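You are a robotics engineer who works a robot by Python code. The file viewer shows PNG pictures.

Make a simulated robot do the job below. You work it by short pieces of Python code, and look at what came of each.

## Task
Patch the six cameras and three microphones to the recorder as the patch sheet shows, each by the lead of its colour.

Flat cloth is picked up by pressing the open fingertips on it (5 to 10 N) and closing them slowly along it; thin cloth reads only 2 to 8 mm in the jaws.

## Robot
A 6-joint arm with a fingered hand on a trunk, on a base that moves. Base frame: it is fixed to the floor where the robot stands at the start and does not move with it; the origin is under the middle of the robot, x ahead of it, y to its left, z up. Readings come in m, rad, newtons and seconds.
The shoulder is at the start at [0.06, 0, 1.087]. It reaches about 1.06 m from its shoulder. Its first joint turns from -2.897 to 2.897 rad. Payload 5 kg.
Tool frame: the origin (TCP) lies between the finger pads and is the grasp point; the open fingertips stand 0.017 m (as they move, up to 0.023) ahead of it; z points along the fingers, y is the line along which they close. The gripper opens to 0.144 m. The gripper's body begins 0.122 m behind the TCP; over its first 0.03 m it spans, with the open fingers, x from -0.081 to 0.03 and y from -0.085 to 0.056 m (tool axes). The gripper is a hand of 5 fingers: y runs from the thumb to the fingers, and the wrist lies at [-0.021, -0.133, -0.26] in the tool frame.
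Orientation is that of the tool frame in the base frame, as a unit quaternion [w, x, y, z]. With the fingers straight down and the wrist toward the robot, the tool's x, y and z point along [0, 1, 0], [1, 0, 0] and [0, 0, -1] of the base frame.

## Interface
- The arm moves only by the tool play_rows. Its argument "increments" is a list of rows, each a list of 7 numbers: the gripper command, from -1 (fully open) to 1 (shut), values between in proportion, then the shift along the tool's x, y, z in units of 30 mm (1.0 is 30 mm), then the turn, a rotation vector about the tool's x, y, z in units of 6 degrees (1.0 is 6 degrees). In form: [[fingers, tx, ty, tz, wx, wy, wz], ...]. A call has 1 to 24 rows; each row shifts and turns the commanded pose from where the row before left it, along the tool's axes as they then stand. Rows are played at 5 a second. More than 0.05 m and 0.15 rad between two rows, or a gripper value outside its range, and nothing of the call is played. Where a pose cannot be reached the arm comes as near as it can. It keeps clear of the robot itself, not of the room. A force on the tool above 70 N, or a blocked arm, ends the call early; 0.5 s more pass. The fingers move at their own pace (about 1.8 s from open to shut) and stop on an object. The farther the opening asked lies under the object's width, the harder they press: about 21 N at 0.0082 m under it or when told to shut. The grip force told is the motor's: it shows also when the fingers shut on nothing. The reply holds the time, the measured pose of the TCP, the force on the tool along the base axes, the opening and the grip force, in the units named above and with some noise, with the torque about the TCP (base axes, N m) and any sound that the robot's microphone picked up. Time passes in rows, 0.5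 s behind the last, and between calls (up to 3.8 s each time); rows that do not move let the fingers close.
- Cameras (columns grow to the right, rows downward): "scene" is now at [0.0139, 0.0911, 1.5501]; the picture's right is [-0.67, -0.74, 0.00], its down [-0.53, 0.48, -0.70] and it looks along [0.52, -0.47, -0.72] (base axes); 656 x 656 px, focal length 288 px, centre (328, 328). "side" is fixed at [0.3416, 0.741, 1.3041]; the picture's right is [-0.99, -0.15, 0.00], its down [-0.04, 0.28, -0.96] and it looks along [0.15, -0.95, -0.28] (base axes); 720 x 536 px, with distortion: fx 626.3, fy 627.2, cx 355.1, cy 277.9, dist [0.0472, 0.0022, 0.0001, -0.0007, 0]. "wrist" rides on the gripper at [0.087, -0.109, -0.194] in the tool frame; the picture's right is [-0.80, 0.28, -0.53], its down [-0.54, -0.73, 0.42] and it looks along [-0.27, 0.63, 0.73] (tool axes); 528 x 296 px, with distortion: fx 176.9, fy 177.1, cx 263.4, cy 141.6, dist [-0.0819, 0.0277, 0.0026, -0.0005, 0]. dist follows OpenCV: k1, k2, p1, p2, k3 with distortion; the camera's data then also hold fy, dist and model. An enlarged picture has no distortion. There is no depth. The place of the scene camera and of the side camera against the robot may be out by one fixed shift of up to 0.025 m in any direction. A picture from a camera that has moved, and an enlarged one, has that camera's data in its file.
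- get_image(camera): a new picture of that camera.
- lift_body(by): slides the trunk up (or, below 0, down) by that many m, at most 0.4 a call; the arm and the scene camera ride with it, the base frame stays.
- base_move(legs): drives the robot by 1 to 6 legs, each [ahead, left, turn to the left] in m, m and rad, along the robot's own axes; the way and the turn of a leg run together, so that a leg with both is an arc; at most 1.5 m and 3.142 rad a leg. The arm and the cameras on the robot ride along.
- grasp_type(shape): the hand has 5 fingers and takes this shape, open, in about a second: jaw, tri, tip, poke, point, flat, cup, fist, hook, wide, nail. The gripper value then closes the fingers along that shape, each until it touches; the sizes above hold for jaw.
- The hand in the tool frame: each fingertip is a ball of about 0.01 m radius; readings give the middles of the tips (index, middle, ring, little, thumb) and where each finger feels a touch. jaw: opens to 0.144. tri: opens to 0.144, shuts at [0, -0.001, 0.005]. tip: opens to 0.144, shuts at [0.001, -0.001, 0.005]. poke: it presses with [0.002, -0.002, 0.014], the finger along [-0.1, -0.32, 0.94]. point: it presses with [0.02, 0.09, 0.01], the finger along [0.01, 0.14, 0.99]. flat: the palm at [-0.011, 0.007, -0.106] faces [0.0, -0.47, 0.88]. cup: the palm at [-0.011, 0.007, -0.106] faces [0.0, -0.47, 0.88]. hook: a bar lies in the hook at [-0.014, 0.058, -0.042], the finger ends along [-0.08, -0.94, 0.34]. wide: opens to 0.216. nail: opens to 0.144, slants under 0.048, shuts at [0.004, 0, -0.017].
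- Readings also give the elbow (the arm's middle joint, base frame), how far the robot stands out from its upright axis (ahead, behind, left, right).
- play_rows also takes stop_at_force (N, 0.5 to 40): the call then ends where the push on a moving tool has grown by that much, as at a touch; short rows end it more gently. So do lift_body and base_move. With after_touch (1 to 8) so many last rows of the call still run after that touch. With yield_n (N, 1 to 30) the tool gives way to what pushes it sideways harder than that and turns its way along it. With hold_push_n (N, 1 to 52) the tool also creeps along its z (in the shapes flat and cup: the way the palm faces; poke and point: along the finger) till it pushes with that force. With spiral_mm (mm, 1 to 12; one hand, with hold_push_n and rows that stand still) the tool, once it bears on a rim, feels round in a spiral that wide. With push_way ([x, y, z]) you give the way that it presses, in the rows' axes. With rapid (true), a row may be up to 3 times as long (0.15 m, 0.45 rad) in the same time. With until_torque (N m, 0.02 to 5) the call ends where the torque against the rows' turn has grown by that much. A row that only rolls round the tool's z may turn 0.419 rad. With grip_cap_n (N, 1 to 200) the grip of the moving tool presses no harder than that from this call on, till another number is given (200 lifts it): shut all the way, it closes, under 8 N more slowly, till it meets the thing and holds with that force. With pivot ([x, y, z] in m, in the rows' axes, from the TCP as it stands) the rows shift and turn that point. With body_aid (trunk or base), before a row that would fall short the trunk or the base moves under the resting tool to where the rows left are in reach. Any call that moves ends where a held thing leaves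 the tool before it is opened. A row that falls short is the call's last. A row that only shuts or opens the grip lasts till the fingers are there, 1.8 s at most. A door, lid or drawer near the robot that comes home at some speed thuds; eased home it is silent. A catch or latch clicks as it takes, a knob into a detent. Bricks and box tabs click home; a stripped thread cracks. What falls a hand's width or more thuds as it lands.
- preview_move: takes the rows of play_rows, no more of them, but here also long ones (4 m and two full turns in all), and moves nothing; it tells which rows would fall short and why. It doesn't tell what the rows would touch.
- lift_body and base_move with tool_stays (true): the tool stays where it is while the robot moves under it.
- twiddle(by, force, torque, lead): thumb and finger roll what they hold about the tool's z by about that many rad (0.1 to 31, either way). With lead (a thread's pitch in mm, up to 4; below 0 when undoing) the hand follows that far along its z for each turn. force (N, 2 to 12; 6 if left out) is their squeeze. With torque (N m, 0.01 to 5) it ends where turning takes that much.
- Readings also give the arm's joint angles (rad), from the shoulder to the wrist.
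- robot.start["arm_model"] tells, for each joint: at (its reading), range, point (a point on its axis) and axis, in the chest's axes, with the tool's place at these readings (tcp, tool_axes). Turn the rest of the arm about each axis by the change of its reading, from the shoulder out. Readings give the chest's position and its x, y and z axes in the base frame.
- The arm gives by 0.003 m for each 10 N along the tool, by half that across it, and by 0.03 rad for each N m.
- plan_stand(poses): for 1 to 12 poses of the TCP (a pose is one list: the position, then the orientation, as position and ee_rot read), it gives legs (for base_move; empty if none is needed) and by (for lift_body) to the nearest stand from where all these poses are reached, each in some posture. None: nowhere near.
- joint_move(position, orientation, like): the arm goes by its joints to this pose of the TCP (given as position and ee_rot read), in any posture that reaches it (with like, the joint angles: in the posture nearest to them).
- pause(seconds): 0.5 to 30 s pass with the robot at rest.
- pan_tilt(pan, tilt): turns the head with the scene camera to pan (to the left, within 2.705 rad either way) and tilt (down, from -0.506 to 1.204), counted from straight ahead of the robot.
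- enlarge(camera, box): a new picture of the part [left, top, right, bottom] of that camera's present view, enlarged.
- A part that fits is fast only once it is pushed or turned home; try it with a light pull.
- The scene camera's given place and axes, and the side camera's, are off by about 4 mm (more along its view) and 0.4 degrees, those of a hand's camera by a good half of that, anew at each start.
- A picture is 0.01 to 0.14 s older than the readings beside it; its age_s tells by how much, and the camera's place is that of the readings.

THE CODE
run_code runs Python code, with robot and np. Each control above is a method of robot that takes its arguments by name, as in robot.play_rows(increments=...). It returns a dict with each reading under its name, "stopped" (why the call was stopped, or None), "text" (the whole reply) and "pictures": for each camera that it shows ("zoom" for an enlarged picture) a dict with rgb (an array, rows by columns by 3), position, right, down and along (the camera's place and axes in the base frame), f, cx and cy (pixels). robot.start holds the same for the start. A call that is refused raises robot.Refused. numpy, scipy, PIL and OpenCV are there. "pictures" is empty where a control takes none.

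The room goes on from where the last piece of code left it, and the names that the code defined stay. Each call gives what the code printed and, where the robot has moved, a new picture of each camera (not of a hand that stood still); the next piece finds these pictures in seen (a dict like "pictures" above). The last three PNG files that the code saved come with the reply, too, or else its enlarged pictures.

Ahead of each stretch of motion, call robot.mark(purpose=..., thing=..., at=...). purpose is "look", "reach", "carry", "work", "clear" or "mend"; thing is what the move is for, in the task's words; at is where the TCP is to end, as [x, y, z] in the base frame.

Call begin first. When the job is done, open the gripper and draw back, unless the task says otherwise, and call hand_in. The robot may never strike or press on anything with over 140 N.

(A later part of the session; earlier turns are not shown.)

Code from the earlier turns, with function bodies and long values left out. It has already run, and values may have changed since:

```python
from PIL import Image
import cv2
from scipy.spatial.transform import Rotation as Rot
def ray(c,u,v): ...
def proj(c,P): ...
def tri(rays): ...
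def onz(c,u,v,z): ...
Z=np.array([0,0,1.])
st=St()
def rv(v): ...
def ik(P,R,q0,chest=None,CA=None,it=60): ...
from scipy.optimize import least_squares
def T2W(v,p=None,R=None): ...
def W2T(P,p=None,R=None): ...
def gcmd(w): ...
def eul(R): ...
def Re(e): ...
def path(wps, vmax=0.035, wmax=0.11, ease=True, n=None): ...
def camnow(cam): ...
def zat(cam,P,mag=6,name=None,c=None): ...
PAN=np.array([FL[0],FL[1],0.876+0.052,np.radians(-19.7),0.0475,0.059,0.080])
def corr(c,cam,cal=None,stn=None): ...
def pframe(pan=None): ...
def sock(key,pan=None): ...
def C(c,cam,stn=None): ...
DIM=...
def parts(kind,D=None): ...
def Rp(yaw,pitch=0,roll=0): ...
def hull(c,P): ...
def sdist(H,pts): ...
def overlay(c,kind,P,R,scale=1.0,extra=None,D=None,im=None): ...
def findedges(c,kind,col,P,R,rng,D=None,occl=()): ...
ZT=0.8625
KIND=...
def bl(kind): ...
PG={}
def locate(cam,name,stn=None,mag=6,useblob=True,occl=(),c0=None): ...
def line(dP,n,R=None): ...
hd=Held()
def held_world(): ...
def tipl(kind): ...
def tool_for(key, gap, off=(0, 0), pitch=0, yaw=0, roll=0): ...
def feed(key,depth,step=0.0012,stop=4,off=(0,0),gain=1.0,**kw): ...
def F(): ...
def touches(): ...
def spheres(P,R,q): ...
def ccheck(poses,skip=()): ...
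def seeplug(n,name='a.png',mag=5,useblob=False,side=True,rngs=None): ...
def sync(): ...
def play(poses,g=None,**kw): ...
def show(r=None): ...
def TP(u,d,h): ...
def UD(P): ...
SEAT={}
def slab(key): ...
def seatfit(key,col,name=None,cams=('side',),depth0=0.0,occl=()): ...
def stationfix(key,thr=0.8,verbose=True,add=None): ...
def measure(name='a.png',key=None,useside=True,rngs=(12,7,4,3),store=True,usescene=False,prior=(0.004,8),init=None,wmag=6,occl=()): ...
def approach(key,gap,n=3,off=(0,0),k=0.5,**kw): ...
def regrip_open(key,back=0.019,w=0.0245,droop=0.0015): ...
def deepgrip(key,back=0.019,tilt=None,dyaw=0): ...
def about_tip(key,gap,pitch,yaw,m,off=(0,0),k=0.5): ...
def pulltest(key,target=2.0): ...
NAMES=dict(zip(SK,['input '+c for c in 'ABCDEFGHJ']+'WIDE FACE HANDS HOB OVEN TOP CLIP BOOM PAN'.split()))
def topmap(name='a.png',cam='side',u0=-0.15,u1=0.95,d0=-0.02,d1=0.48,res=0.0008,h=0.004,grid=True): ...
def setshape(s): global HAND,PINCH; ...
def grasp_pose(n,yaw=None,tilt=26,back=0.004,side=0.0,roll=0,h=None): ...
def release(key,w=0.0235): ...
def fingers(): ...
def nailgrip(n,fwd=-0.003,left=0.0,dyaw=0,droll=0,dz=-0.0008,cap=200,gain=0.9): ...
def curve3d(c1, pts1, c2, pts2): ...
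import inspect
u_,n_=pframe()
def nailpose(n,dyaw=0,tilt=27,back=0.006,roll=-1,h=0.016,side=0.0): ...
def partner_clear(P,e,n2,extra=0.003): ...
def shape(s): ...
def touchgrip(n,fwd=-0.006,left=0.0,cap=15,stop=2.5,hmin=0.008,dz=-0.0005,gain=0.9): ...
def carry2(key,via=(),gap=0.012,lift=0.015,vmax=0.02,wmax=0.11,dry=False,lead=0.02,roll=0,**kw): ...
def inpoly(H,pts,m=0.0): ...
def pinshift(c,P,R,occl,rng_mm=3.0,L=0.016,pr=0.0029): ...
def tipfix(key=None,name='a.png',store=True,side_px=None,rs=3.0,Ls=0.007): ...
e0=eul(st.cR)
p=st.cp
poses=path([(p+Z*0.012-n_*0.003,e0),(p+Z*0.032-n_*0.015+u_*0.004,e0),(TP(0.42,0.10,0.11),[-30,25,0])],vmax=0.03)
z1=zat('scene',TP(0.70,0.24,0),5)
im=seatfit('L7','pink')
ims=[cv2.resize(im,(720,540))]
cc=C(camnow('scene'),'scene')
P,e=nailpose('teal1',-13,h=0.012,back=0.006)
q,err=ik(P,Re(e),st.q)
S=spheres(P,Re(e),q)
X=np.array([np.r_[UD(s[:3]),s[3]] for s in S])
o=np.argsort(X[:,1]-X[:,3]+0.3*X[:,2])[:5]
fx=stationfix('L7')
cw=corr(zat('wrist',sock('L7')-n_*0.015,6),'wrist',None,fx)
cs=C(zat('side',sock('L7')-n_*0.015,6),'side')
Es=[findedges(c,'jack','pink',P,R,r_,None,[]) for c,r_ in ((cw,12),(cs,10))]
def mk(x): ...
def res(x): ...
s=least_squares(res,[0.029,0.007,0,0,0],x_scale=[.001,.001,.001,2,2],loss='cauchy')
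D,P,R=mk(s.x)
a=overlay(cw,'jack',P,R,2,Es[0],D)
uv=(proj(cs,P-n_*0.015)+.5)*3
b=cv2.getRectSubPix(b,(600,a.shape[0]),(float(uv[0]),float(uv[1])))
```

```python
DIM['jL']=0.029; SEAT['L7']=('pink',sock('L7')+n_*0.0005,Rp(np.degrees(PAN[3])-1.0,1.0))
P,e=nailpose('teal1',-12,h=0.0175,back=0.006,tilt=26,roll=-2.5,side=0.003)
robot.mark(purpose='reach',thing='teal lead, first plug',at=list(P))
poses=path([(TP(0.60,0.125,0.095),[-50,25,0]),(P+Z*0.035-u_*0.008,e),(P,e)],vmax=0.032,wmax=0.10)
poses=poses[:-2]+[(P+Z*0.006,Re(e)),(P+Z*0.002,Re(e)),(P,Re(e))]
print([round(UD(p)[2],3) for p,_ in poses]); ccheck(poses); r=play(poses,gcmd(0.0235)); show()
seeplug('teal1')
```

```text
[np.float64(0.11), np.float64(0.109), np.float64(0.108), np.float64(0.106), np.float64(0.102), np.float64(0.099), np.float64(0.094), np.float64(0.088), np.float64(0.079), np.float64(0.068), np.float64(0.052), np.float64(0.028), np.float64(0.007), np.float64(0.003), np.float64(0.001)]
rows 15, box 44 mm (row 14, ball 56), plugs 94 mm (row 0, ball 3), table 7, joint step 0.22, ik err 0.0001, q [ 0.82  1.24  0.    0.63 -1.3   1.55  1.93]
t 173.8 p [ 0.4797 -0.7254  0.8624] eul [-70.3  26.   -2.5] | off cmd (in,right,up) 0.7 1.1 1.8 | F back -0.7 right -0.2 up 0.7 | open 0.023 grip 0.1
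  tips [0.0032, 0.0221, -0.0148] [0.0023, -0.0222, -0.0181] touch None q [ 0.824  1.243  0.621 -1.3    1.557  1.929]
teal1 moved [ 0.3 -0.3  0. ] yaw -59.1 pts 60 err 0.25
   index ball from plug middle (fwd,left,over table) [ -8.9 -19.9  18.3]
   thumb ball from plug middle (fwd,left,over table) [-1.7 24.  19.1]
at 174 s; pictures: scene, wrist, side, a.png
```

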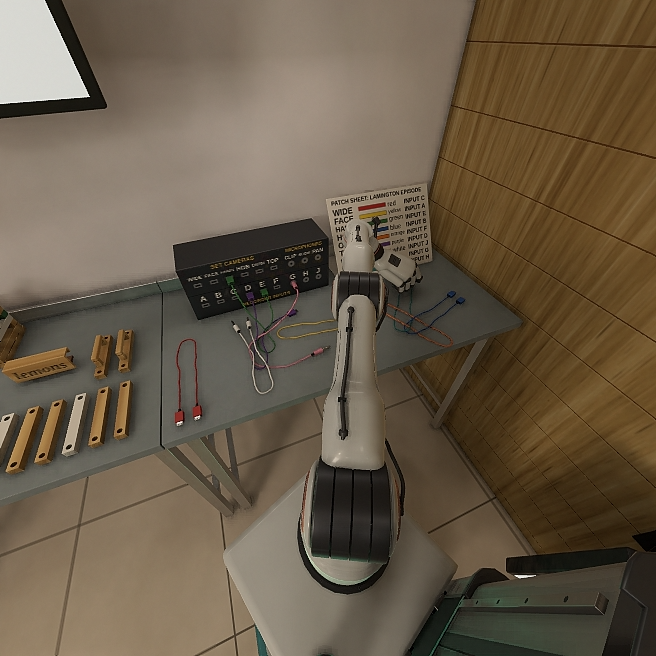

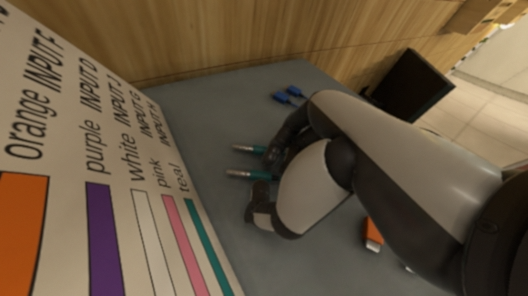

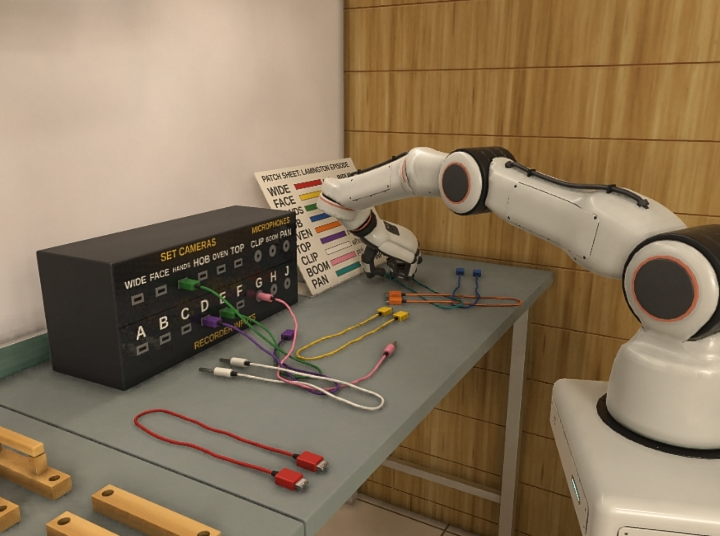

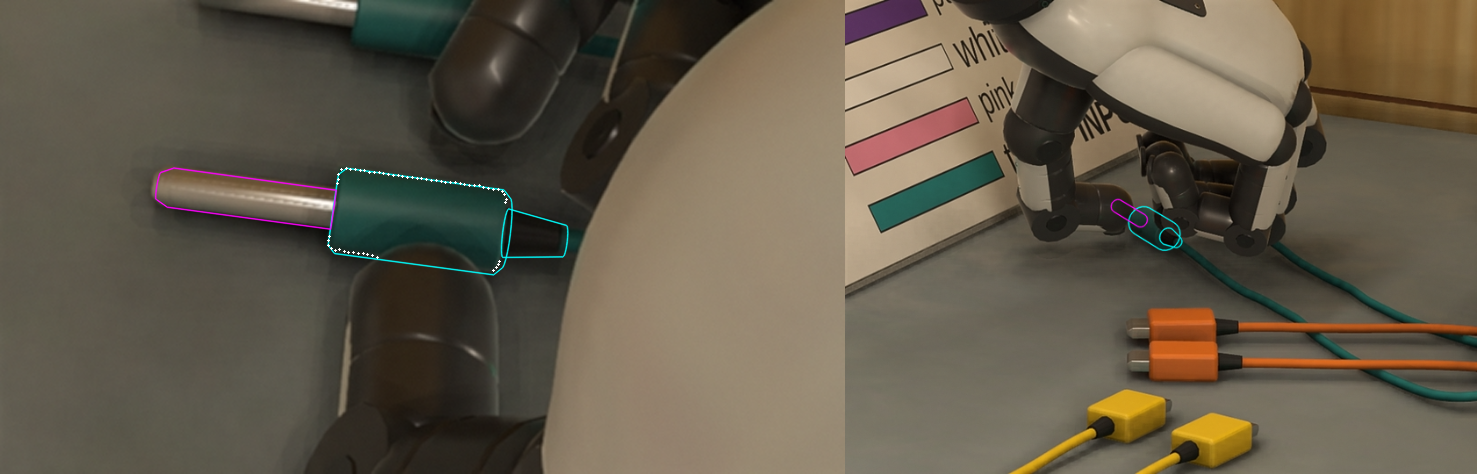

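```python
def balls(n):
    Pc,y=PG[n]; R=Rp(y); out=[]
    for i in (0,4):
        W=T2W(st.r['fingertips'][i]); b=R.T@(W-Pc); b[2]=W[2]-ZT; out.append(b)
    return out
def settle(n,prof,fwd=-0.006,stop=3,**kw):
    # prof: list of (lateral place of the index ball or None to centre, ball height)
    bi,bt=balls(n); R=Rp(PG[n][1]); h0=min(bi[2],bt[2]); poses=[]
    for k,(l,h) in enumerate(prof):
        dl=(l-bi[1]) if l is not None else -(bi[1]+bt[1])/2*min(1,(k+1)/2)
        poses.append((st.cp+R@[(fwd-(bi[0]+bt[0])/2)*min(1,(k+1)/2),dl,0]+Z*(h-h0),st.cR))
    r=play(poses,stop_at_force=stop,**kw); show(); print('balls',np.round(np.array(balls(n))*1000,1).tolist()); return r
def shut(n,cap=15,dz=-0.0007,see=True):
    pose=(st.cp+Z*dz,st.cR); r=play([pose]*2 if dz==0 else [pose]*3,[1,1] if dz==0 else [st.g,1,1],grip_cap_n=cap); show()
    hd.col=n[:-1]; k=KIND[hd.col]; Pc,y=PG[n]; R=Rp(y); bi,bt=balls(n)
    y2=0.3*y+0.7*eul(st.R)[0]; PG[n]=[Pc+R@[0,(bi[1]+bt[1])/2,0],y2]
    if see: seeplug(n)
    Pc,y=PG[n]; R=Rp(y); P=Pc+R@[bl(k)/2,0,0]; hd.p=W2T(P); hd.R=st.R.T@R; touches()
r=settle('teal1',[(-0.017,0.0157),(-0.0145,0.0138),(-0.0125,0.0122),(-0.0115,0.011),(-0.0115,0.010),(-0.0115,0.009),(-0.0115,0.008)],fwd=-0.0055)
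if max(b[2] for b in balls('teal1'))<0.0128: shut('teal1')
else: seeplug('teal1')
```

```text
STOPPED: stopped in row 6: the force on the tool changed by as much as was asked; the commanded pose now lies on the ro
t 175.6 p [ 0.4863 -0.7202  0.8558] eul [-70.3  26.   -2.5] | off cmd (in,right,up) 0.3 0.8 0.1 | F back 0.0 right -0.3 up 1.2 | open 0.0229 grip 0.0
  tips [0.0032, 0.0221, -0.0148] [0.0023, -0.0222, -0.0181] touch [None, None, None, None, [-0.0029, -0.0276, -0.0062]] q [ 0.813  1.255  0.613 -1.3    1.562  1.937]
balls [[-10.0, -11.5, 11.7], [-2.8, 32.3, 12.5]]
t 177.5 p [ 0.4864 -0.7199  0.8544] eul [-70.3  26.   -2.5] | off cmd (in,right,up) 0.3 0.5 -0.6 | F back 0.1 right 0.1 up 1.4 | open 0.0064 grip 6.0
  tips [0.0054, 0.0118, -0.016] [0.0041, -0.017, -0.0178] touch [[0.0033, 0.0042, -0.0142], None, None, None, [0.0042, -0.0091, -0.0121]] q [ 0.813  1.253  0.621 -1.3    1.559  1.943]
teal1 moved [-2.5 -1.3  0. ] yaw -65.8 pts 43 err 0.33
   index ball from plug middle (fwd,left,over table) [ -5.  -12.1  11.9]
   thumb ball from plug middle (fwd,left,over table) [-4.1 16.7 11.8]
 finger 0 in plug frame: touch [-19.9  -4.6   2.1] ball [-19.5 -12.1   4.9]
 finger 4 in plug frame: touch [-16.8   8.4   0.1] ball [-18.6  16.7   4.8]
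at 177 s; pictures: scene, wrist, side, a.png
```

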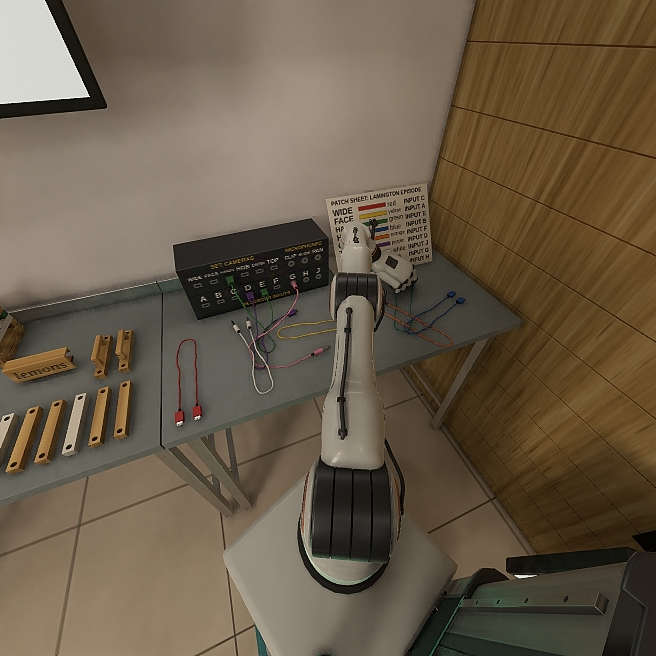

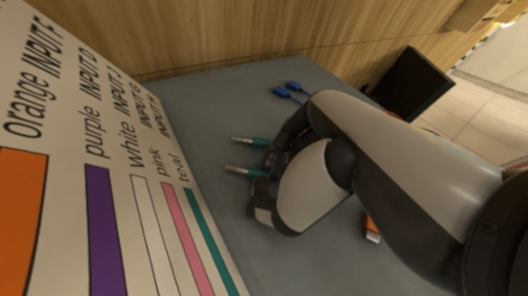

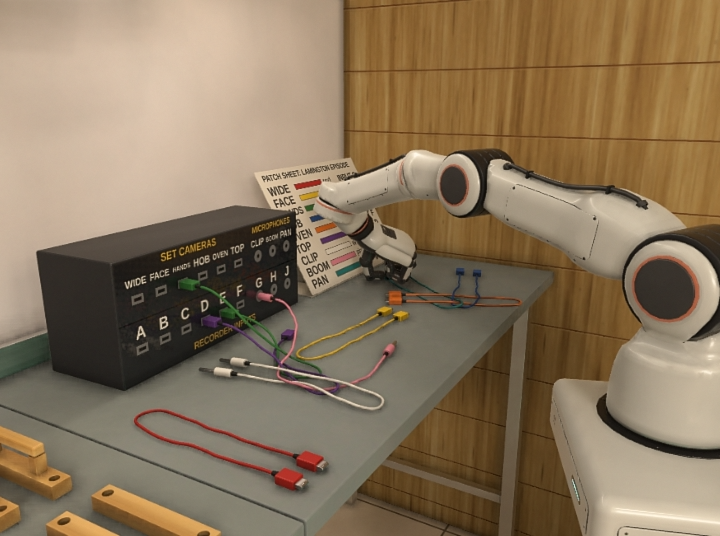

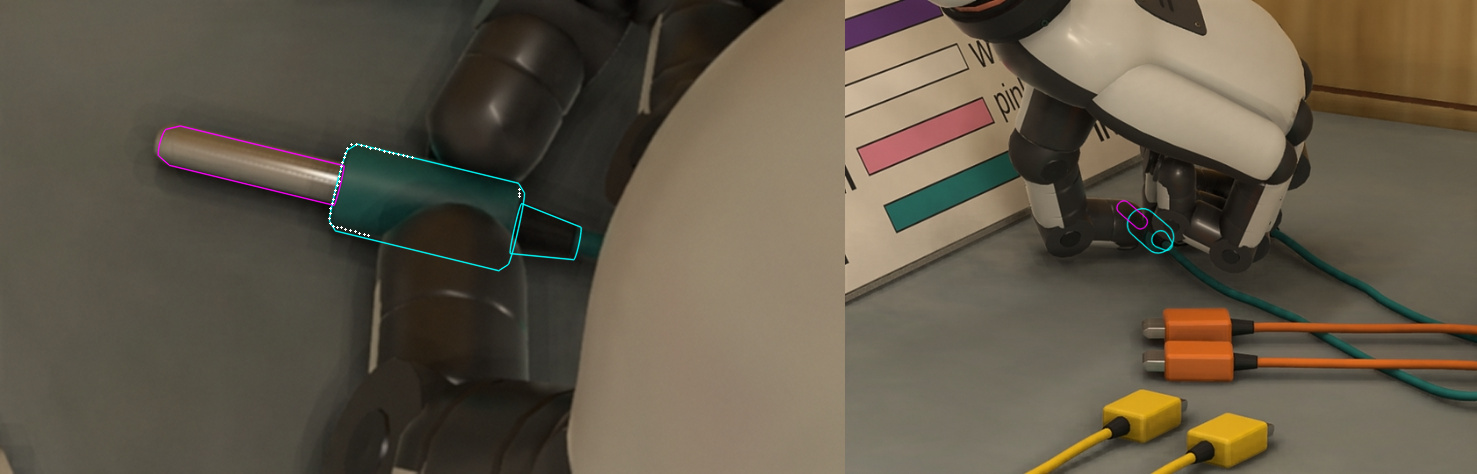

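```python
hd.p=hd.p+hd.R@[0,0.0015,0]
Pt,Rt=tool_for('L8',0.012,roll=14)
robot.mark(purpose='carry',thing='teal lead, first plug to input H',at=list(Pt))
Pe,Re_=tool_for('L8',-0.029,roll=14); print('seated pose:'); ccheck([(Pe,Re_)])
e0=eul(st.cR); p0=st.cp.copy()
pre=[(p0+Z*0.004,st.cR),(p0+Z*0.011,st.cR)]; st.cp=pre[-1][0]
poses=pre+carry2('L8',via=[(TP(0.70,0.10,0.035),[-62,26,0]),(TP(0.55,0.10,0.05),[-38,26,8])],lift=0,gap=0.012,roll=14,dry=True,vmax=0.022,lead=0.022); st.cp=p0
r=play(poses); show()
measure('b.png',key='L8',prior=(0.003,4)); tipfix('L8'); touches()
```

```text
seated pose:
rows 1, box 9 mm (row 0, ball 0), plugs 3 mm (row 0, ball 2), table 44, joint step 0.92, ik err 0.0000, q [ 0.5   0.62  0.    1.54 -0.9   0.8   1.96]
rows 20, box 45 mm (row 0, ball 56), plugs 17 mm (row 19, ball 2), table 19, joint step 0.19, ik err 0.0001, q [ 0.51  0.52  0.    1.7  -0.93  0.74  2.03]
end [0.388 0.057 0.042] [-30.5  23.9  13.9]
t 182.4 p [ 0.6313 -0.4029  0.9024] eul [-30.5  23.9  13.8] | off cmd (in,right,up) 1.2 -1.1 0.3 | F back -0.1 right -0.6 up -0.5 | open 0.0049 grip 7.4
  tips [0.005, 0.0116, -0.0159] [0.0041, -0.017, -0.0178] touch [[0.0038, 0.0043, -0.014], None, None, None, [0.0061, -0.0073, -0.0121]] q [ 0.515  0.525  1.7   -0.927  0.745  2.023]
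station fix [-0.3 -0.1 -0.8  0.8  0.9  0. ] ['L6', 'L8', 'L9', 'U7', 'U8', 'U9'] [('L7', 69)]
plug in tool [21.  -3.  -3.6] ypr in grip [2.8 5.8 2.4] pts [60, 20] err mm 0.08 wrist shift [0.2 0.  0.1]
tip vs L8: right 1.8 up 2.0 gap 9.7 mm | yaw -3.8 pitch 3.9 roll 15.1
tip shift wrist [-0.1 -0.1] side [-0.4 -0.5] score 0.079 miss 0.3 mm
tip vs L8: right 1.7 up 2.6 gap 9.7 mm | yaw -3.7 pitch 4.5 roll 15.1
 finger 0 in plug frame: touch [-20.1  -6.2   3.7] ball [-20.  -13.4   6.3]
 finger 4 in plug frame: touch [-16.6   5.2   2.2] ball [-20.   15.3   6.4]
at 182 s; pictures: scene, wrist, side, b.png, a.png
```

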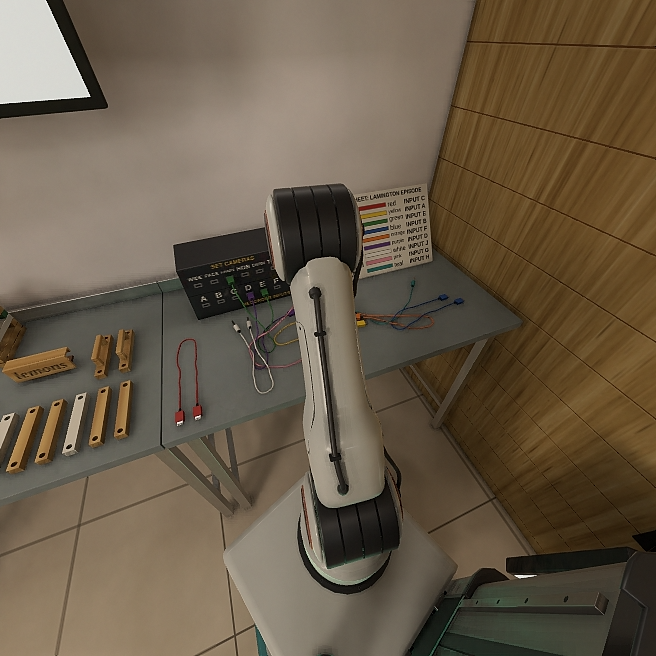

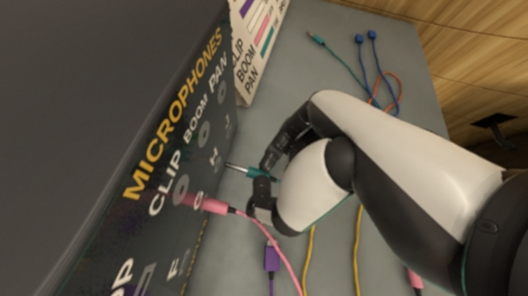

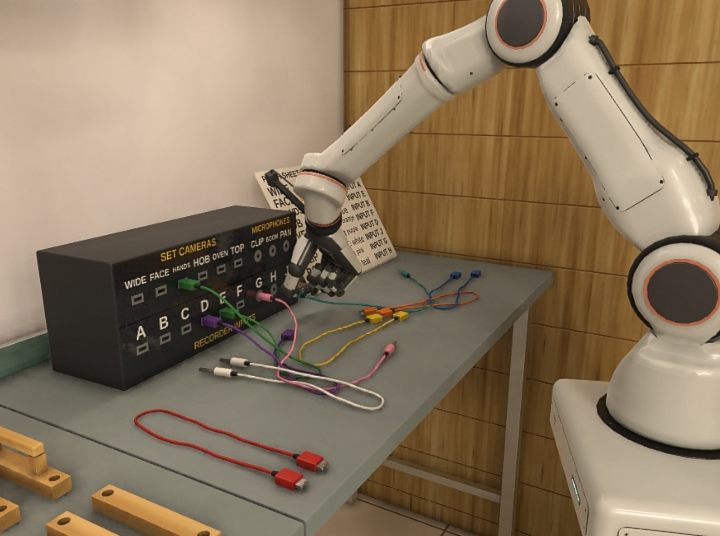

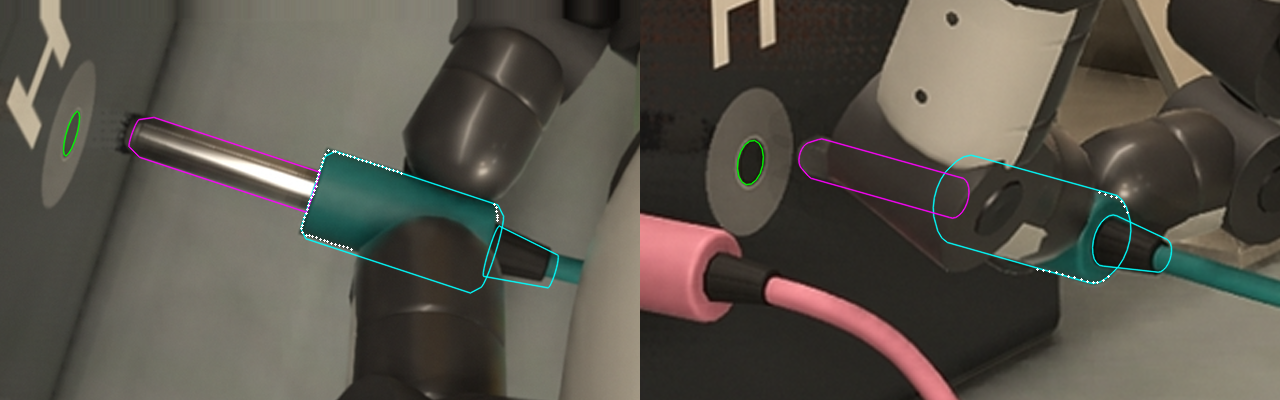

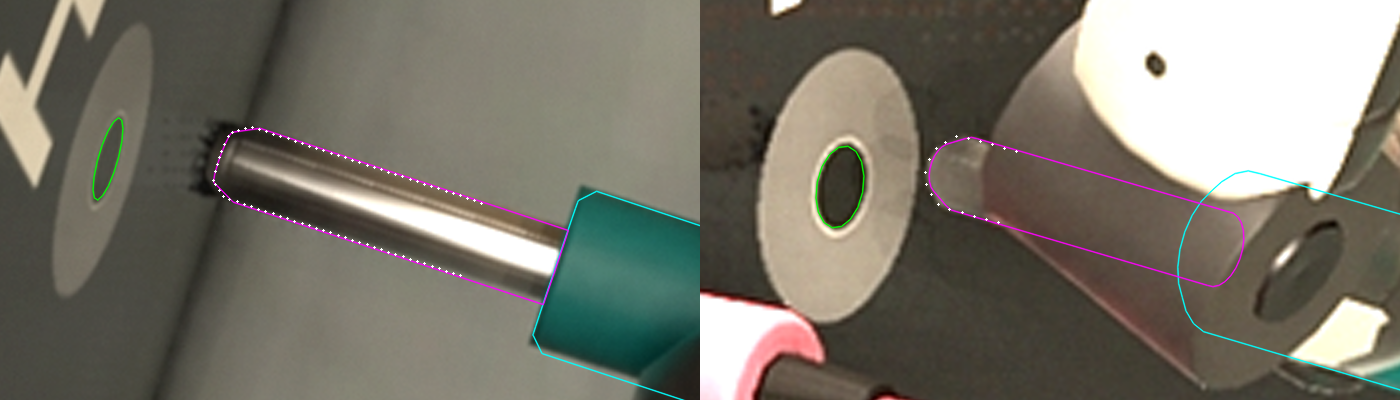

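```python
def approach(key,gap,n=3,off=(0,0),k=0.5,roll=None,pitch=0,yaw=0,dry=False,**kw):
    if roll is None: roll=eul(st.R)[2] if KIND[hd.col]=='jack' else 0
    Pt,Rt=tool_for(key,gap,off,pitch=pitch,yaw=yaw,roll=roll); Pc_=Pt+k*(st.cp-st.p); Rc=st.cR@st.R.T@Rt; u,nn=pframe()
    d=Pc_-st.cp; da=nn*(d@nn); dl=d-da; w=Rot.from_matrix(st.cR.T@Rc).as_rotvec(); poses=[]
    for i in range(n):
        s=(i+1)/n; sl=min(1,(i+1)/max(n-1,1)); poses.append((st.cp+da*s+dl*sl,st.cR@rv(w*sl)))
    print('seated:',eul(Rt).round(1),end=' '); m=ccheck([(Pt+nn*(gap+tipl(KIND[hd.col])+0.003),Rt)])
    if dry: return m
    r=play(poses,**kw); show(); return r
m=approach('L8',0.0035,pitch=1,dry=True)
if m[0]>0.002:
    approach('L8',0.0035,pitch=1)
    measure('b.png',key='L8',prior=(0.002,3)); tipfix('L8',Ls=0.007,rs=1.5); touches()
```

```text
seated: [-26.9  20.3  14. ] rows 1, box 8 mm (row 0, ball 0), plugs 5 mm (row 0, ball 2), table 45, joint step 0.25, ik err 0.0001, q [ 0.52  0.64  0.    1.49 -0.82  0.85  1.77]
seated: [-26.9  20.3  14. ] rows 1, box 8 mm (row 0, ball 0), plugs 5 mm (row 0, ball 2), table 45, joint step 0.25, ik err 0.0001, q [ 0.52  0.64  0.    1.49 -0.82  0.85  1.77]
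t 183.3 p [ 0.6346 -0.4053  0.9023] eul [-27.   20.5  14.2] | off cmd (in,right,up) -0.8 -0.6 -0.2 | F back -0.5 right 0.2 up -0.5 | open 0.0049 grip 7.2
  tips [0.005, 0.0116, -0.0159] [0.0041, -0.017, -0.0178] touch [[0.0038, 0.0049, -0.0133], None, None, None, [0.0053, -0.0082, -0.0133]] q [ 0.531  0.552  1.635 -0.838  0.784  1.827]
station fix [-0.9 -1.6  0.9  0.4 -0.4  0.4] ['L6', 'L8', 'L9', 'U7', 'U8', 'U9'] [('L7', 72)]
plug in tool [21.9 -2.9 -3.8] ypr in grip [3.4 6.7 2.3] pts [59, 21] err mm 0.06 wrist shift [0.3 0.  0.1]
tip vs L8: right 0.3 up 0.1 gap 4.1 mm | yaw 0.1 pitch 1.5 roll 15.9
tip shift wrist [-0.1 -0.2] side [-0.2 -0. ] score 0.064 miss 0.2 mm
tip vs L8: right 0.5 up 0.1 gap 4.0 mm | yaw -0.0 pitch 1.4 roll 15.9
 finger 0 in plug frame: touch [-20.8  -6.4   2.9] ball [-20.9 -13.    6.1]
 finger 4 in plug frame: touch [-18.6   6.6   2.8] ball [-20.8  15.7   6.2]
at 183 s; pictures: scene, wrist, side, b.png, a.png
```

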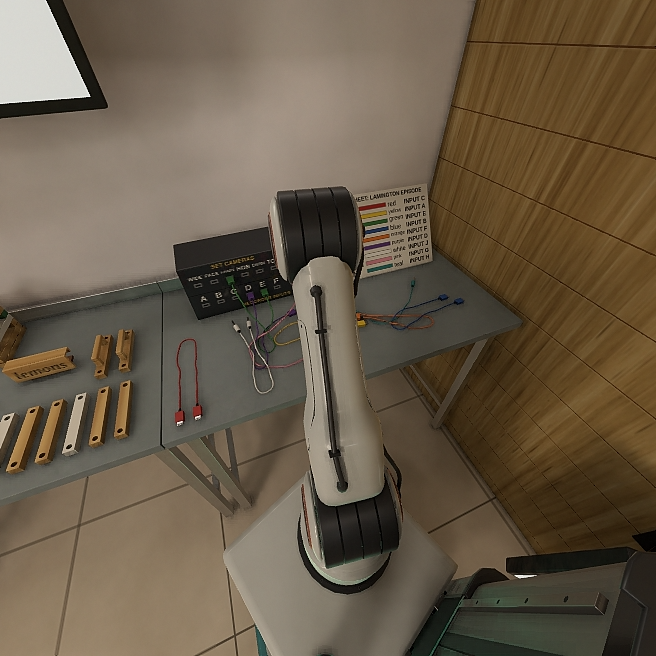

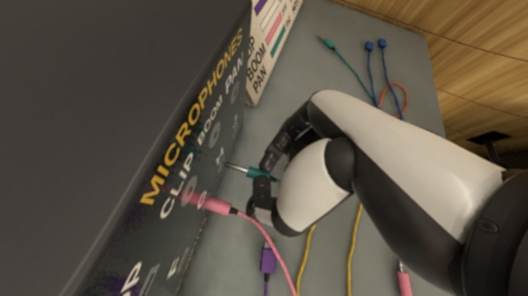

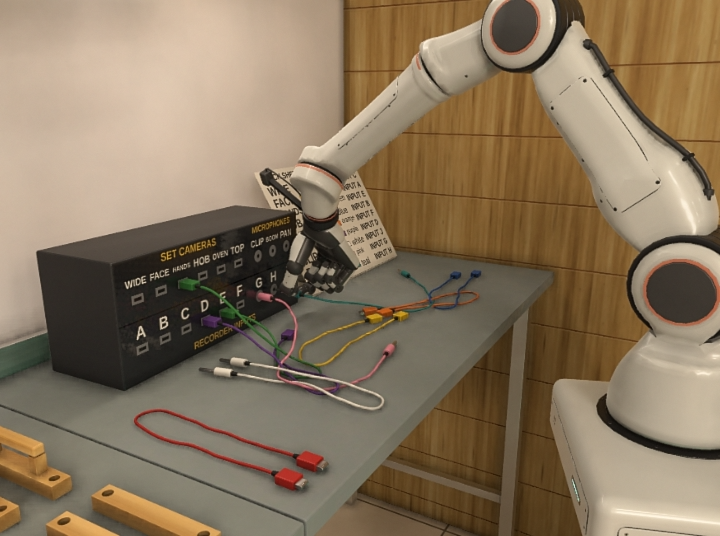

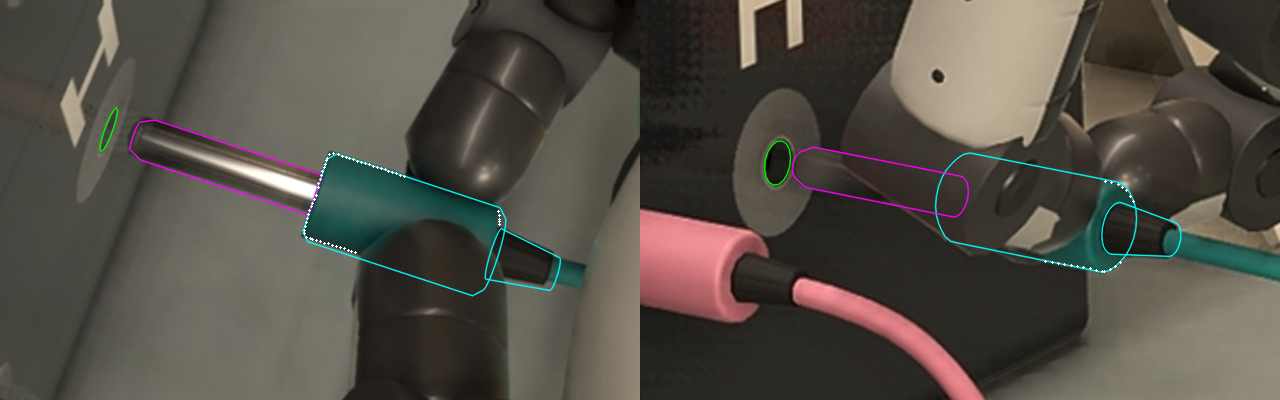

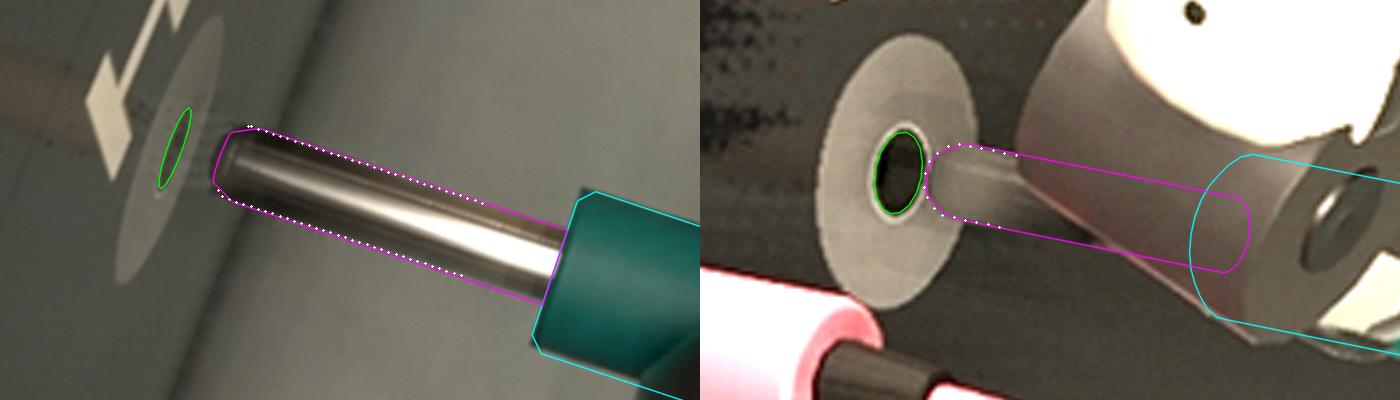

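```python
def depth(key):
    P,R=held_world(); return (P+R@[tipl(KIND[hd.col]),0,0]-sock(key))@pframe()[1]
def pushjack(key,stop=21,extra=0.012,lat=0.0034):
    u,n=pframe(); D=0.029-depth(key)+extra; m=int(np.ceil(D/0.0045)); ro=np.radians(eul(st.R)[2]); side=u*np.cos(ro)-Z*np.sin(ro)*0.8
    poses=[]
    for i in range(m):
        a=D*(i+1)/m; poses.append((st.cp+n*a-side*lat*np.interp(a,[0,0.014,D],[0,0.7,1]),st.cR))
    r=play(poses,stop_at_force=stop,grip_cap_n=200); show(); print('depth by hand %.1f'%(depth(key)*1000)); return r
def pulltest(key,target=2.5):
    u,n=pframe(); f=np.array(st.r.get('mean force',st.r['ft_force'])); fb=-f@n; dp=st.p-st.cp
    robot.mark(purpose='work',thing='light pull on the plug in '+NAMES[key],at=list(st.p))
    d=-n*(fb+target)/(1750 if fb>10 else 2600)+u*(dp@u)*0.8+Z*(dp[2]*0.5-0.0003)
    poses=line(d,3); poses+=[poses[-1]]*2; r=play(poses); show(); return r
robot.mark(purpose='work',thing='teal plug into input H',at=list(st.p+n_*0.033))
r=feed('L8',0.009,step=0.003,stop=4,gain=0.7); show(); print('depth',depth('L8'))
if depth('L8')>0.005: r=pushjack('L8')
measure('b.png',key='L8',prior=(0.004,3),store=False,rngs=(20,12,7,4,3),init=(sock('L8')-n_*max(0,0.029-depth('L8')),held_world()[1])); touches()
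```

```text
t 185.1 p [ 0.6461 -0.41    0.902 ] eul [-27.   20.5  14.2] | off cmd (in,right,up) -1.4 0.5 -0.5 | F back 0.0 right 1.4 up -0.4 | open 0.005 grip 7.7
  tips [0.005, 0.0116, -0.0159] [0.0041, -0.017, -0.0178] touch [[0.0042, 0.0044, -0.0135], None, None, None, [0.0043, -0.0075, -0.0129]] q [ 0.525  0.583  1.587 -0.833  0.805  1.812]
depth 0.00839991601097925
HEARD snap
t 187.2 p [ 0.6722 -0.4175  0.9021] eul [-27.3  20.5  14.1] | off cmd (in,right,up) -6.8 2.4 -1.1 | F back 19.7 right 0.6 up 4.6 | open 0.0055 grip 21.0
  tips [0.005, 0.0116, -0.0159] [0.0008, -0.015, -0.0189] touch [[0.0031, 0.0038, -0.0119], None, None, None, [0.0029, -0.008, -0.0125]] q [ 0.515  0.653  1.471 -0.819  0.859  1.768]
depth by hand 35.5
station fix [-0.1 -0.4  0.  -0.5  0.2  0. ] [] [('L7', 14)]
plug in tool [17.4 -0.9 -6.4] ypr in grip [1.4 6.4 2.4] pts [21, 22] err mm 0.07 wrist shift [-1.  -0.5  0.6]
tip vs L8: right 2.6 up -0.1 gap -30.2 mm | yaw -2.0 pitch 0.8 roll 15.8
 finger 0 in plug frame: touch [-20.9  -5.4   1.3] ball [-20.9 -13.    6.1]
 finger 4 in plug frame: touch [-20.6   6.4   1.2] ball [-24.4  13.9   6.2]
at 187 s; pictures: scene, wrist, side, b.png
```

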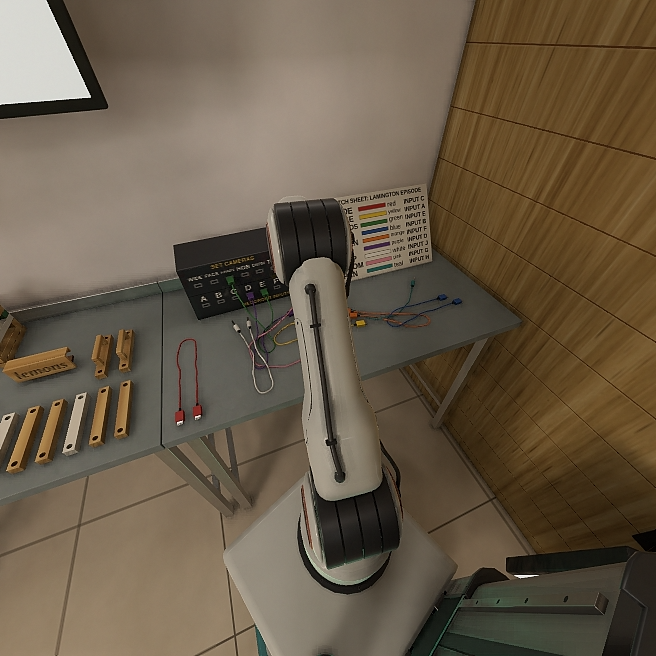

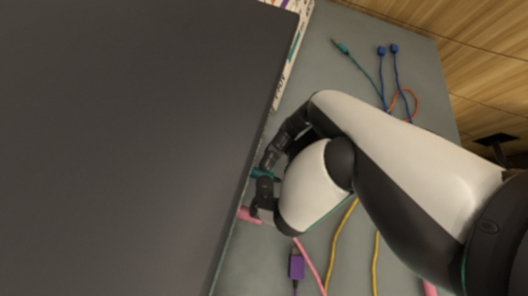

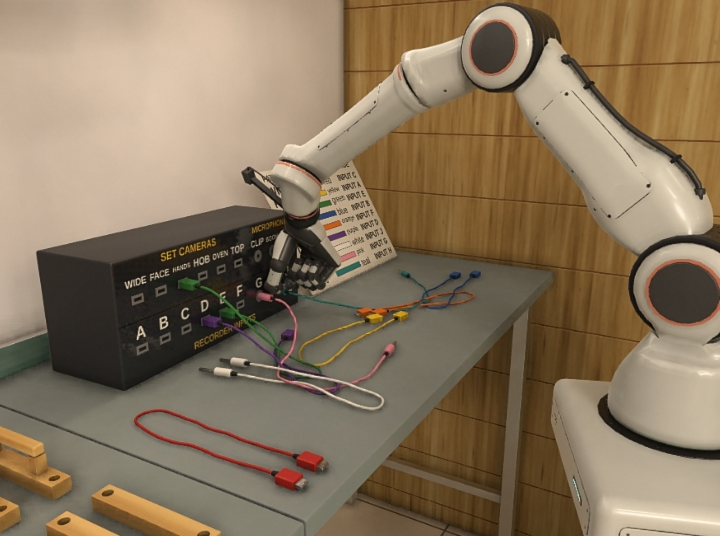

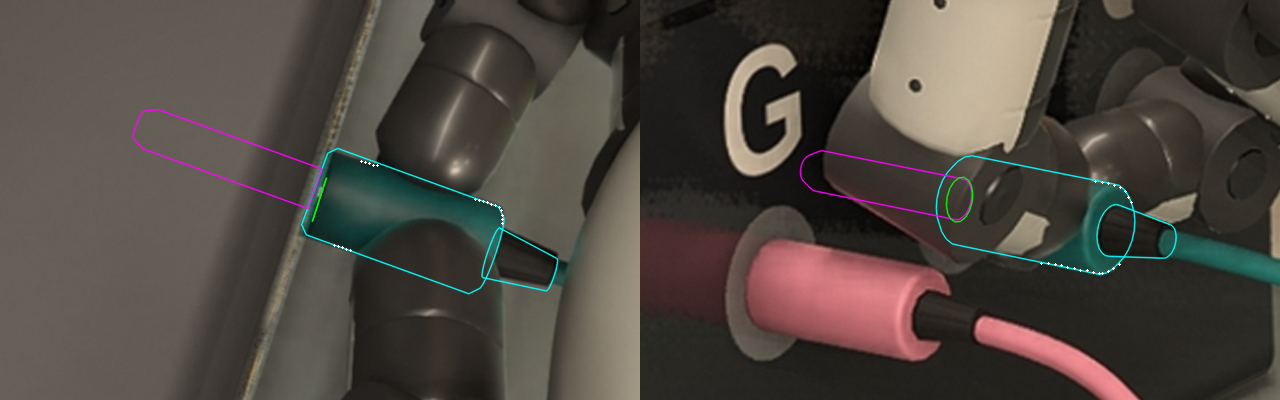

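```python
r=pulltest('L8',2.0)
r=release('L8',0.024)
e0=eul(st.cR); p=st.cp
poses=path([(p+Z*0.012-n_*0.003+u_*0.002,e0),(p+Z*0.034-n_*0.015+u_*0.006,e0),(TP(0.36,0.10,0.15),[-22,25,4])],vmax=0.03)
ccheck(poses); r=play(poses); show()
topmap('a.png')
z1=zat('side',TP(0.2,0.17,0.03),3); Image.fromarray(z1['rgb']).save('b.png')
z1=zat('side',TP(0.55,0.2,0),3.5); Image.fromarray(z1['rgb']).save('c.png')
```

```text
t 188.3 p [ 0.6695 -0.4154  0.9027] eul [-26.6  20.4  14. ] | off cmd (in,right,up) 2.3 -0.6 0.4 | F back -4.2 right 0.9 up 2.7 | open 0.0043 grip 21.1
  tips [0.005, 0.0116, -0.0159] [0.0023, -0.0162, -0.0178] touch [[0.0031, 0.004, -0.0122], None, None, None, [0.0035, -0.0075, -0.0138]] q [ 0.518  0.637  1.494 -0.819  0.841  1.77 ]
rows 7, box 13 mm (row 0, ball 0), plugs 9 mm (row 0, ball 10), table 55, joint step 0.10, ik err 0.0000, q [ 0.42  0.26  0.    1.84 -1.09  0.91  1.97]
t 192.3 p [ 0.5964 -0.3621  1.0093] eul [-22.1  24.9   3.9] | off cmd (in,right,up) -2.3 -0.7 -0.4 | F back -0.9 right 0.3 up -0.2 | open 0.025 grip 0.0
  tips [0.0038, 0.0229, -0.0173] [0.003, -0.0229, -0.0179] touch None q [ 0.422  0.255  1.847 -1.096  0.916  1.972]
at 192 s; pictures: scene, wrist, side, a.png, b.png, c.png
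```

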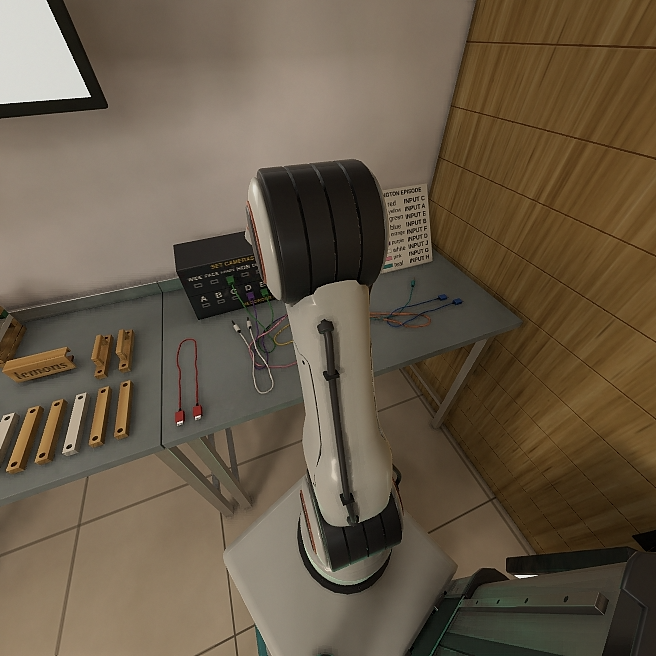

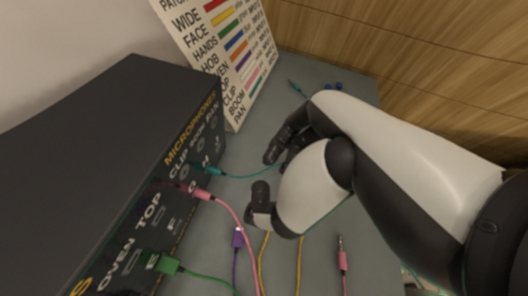

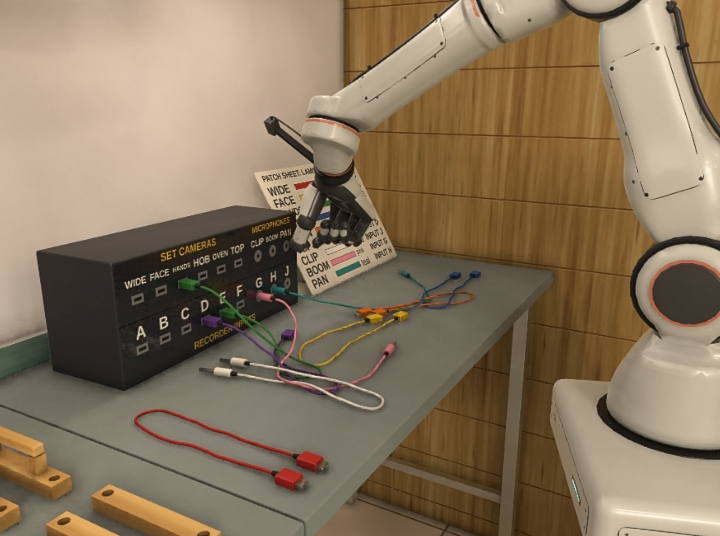

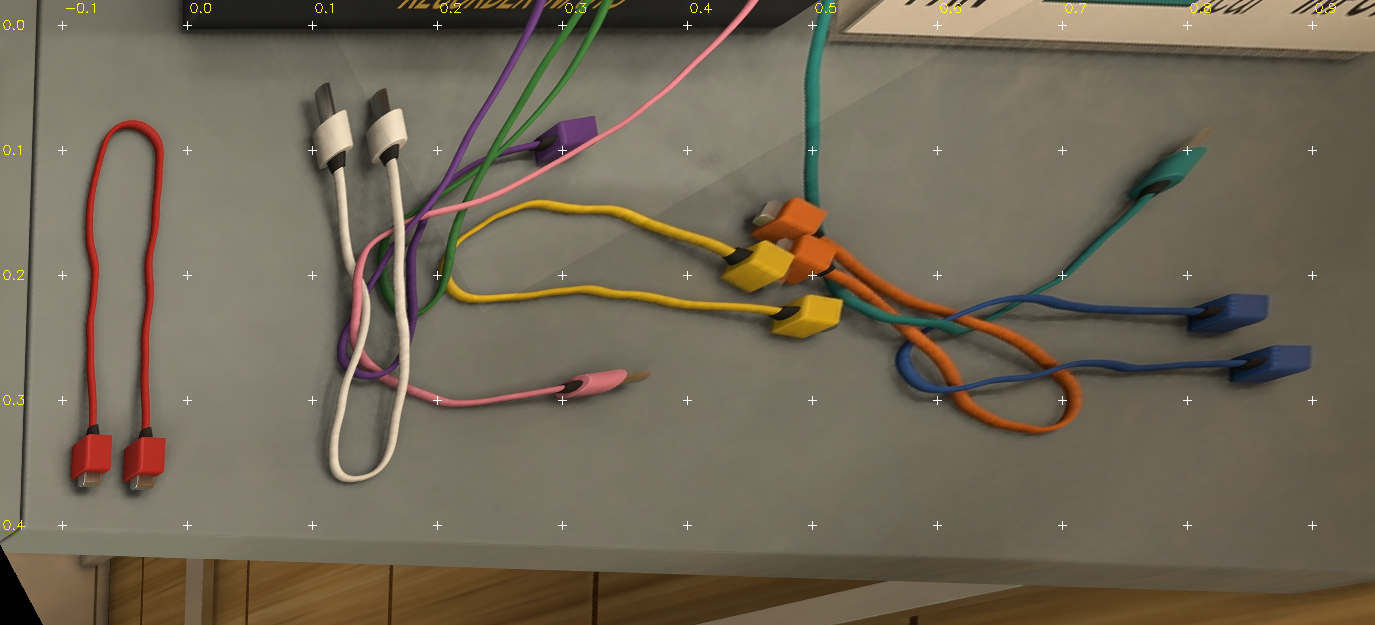

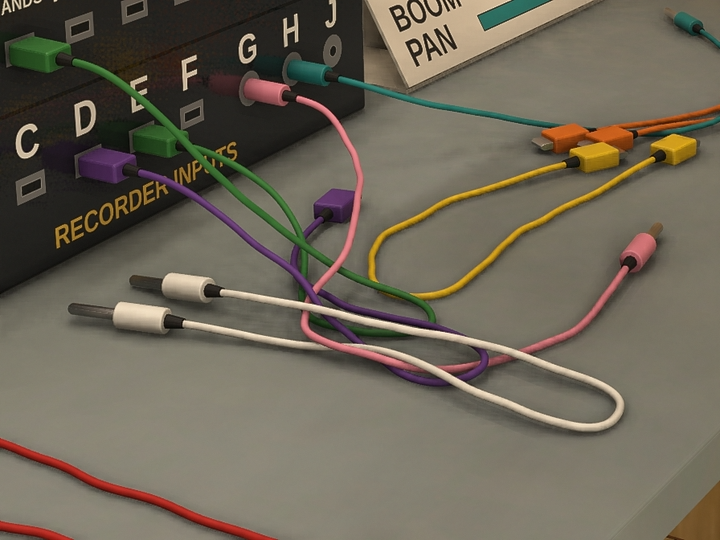

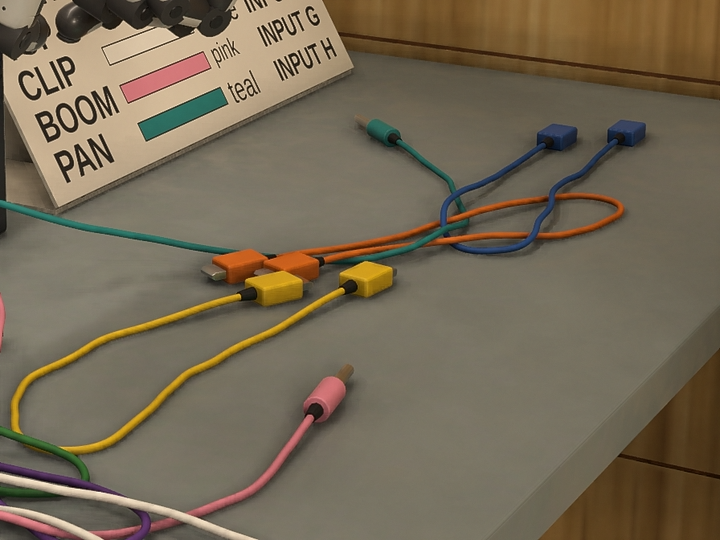

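```python
zs=zat('side',TP(0.16,0.15,0.04),4); Image.fromarray(zs['rgb']).save('a.png')
zc=zat('scene',TP(0.16,0.16,0.04),5); Image.fromarray(cv2.resize(zc['rgb'],None,fx=1.5,fy=1.5,interpolation=cv2.INTER_CUBIC)).save('b.png')
z3=zat('side',TP(0.15,0.235,0.01),6); Image.fromarray(cv2.resize(z3['rgb'],None,fx=1.5,fy=1.5,interpolation=cv2.INTER_CUBIC)).save('c.png')
for nm,g in (('white1',TP(0.116,0.094,0.007)),('white2',TP(0.159,0.094,0.007))):
    PG[nm]=[g,-12]
    for cam in ('scene','side'):
        f=locate(cam,nm,useblob=False); print(nm,cam,UD(f['Pc']).round(4),round(f['yaw'],1),len(f['E']),round(f['e'],2))
    PG[nm]=[f['Pc'],f['yaw']]
```

```text
white1 scene [0.1109 0.0958 0.007 ] -7.6 39 0.29
white1 side [0.1107 0.0962 0.007 ] -7.3 94 0.27
white2 scene [0.1562 0.0939 0.007 ] 6.6 26 0.85
white2 side [0.1537 0.0944 0.007 ] -7.8 80 0.36
at 192 s; pictures: a.png, b.png, c.png
```

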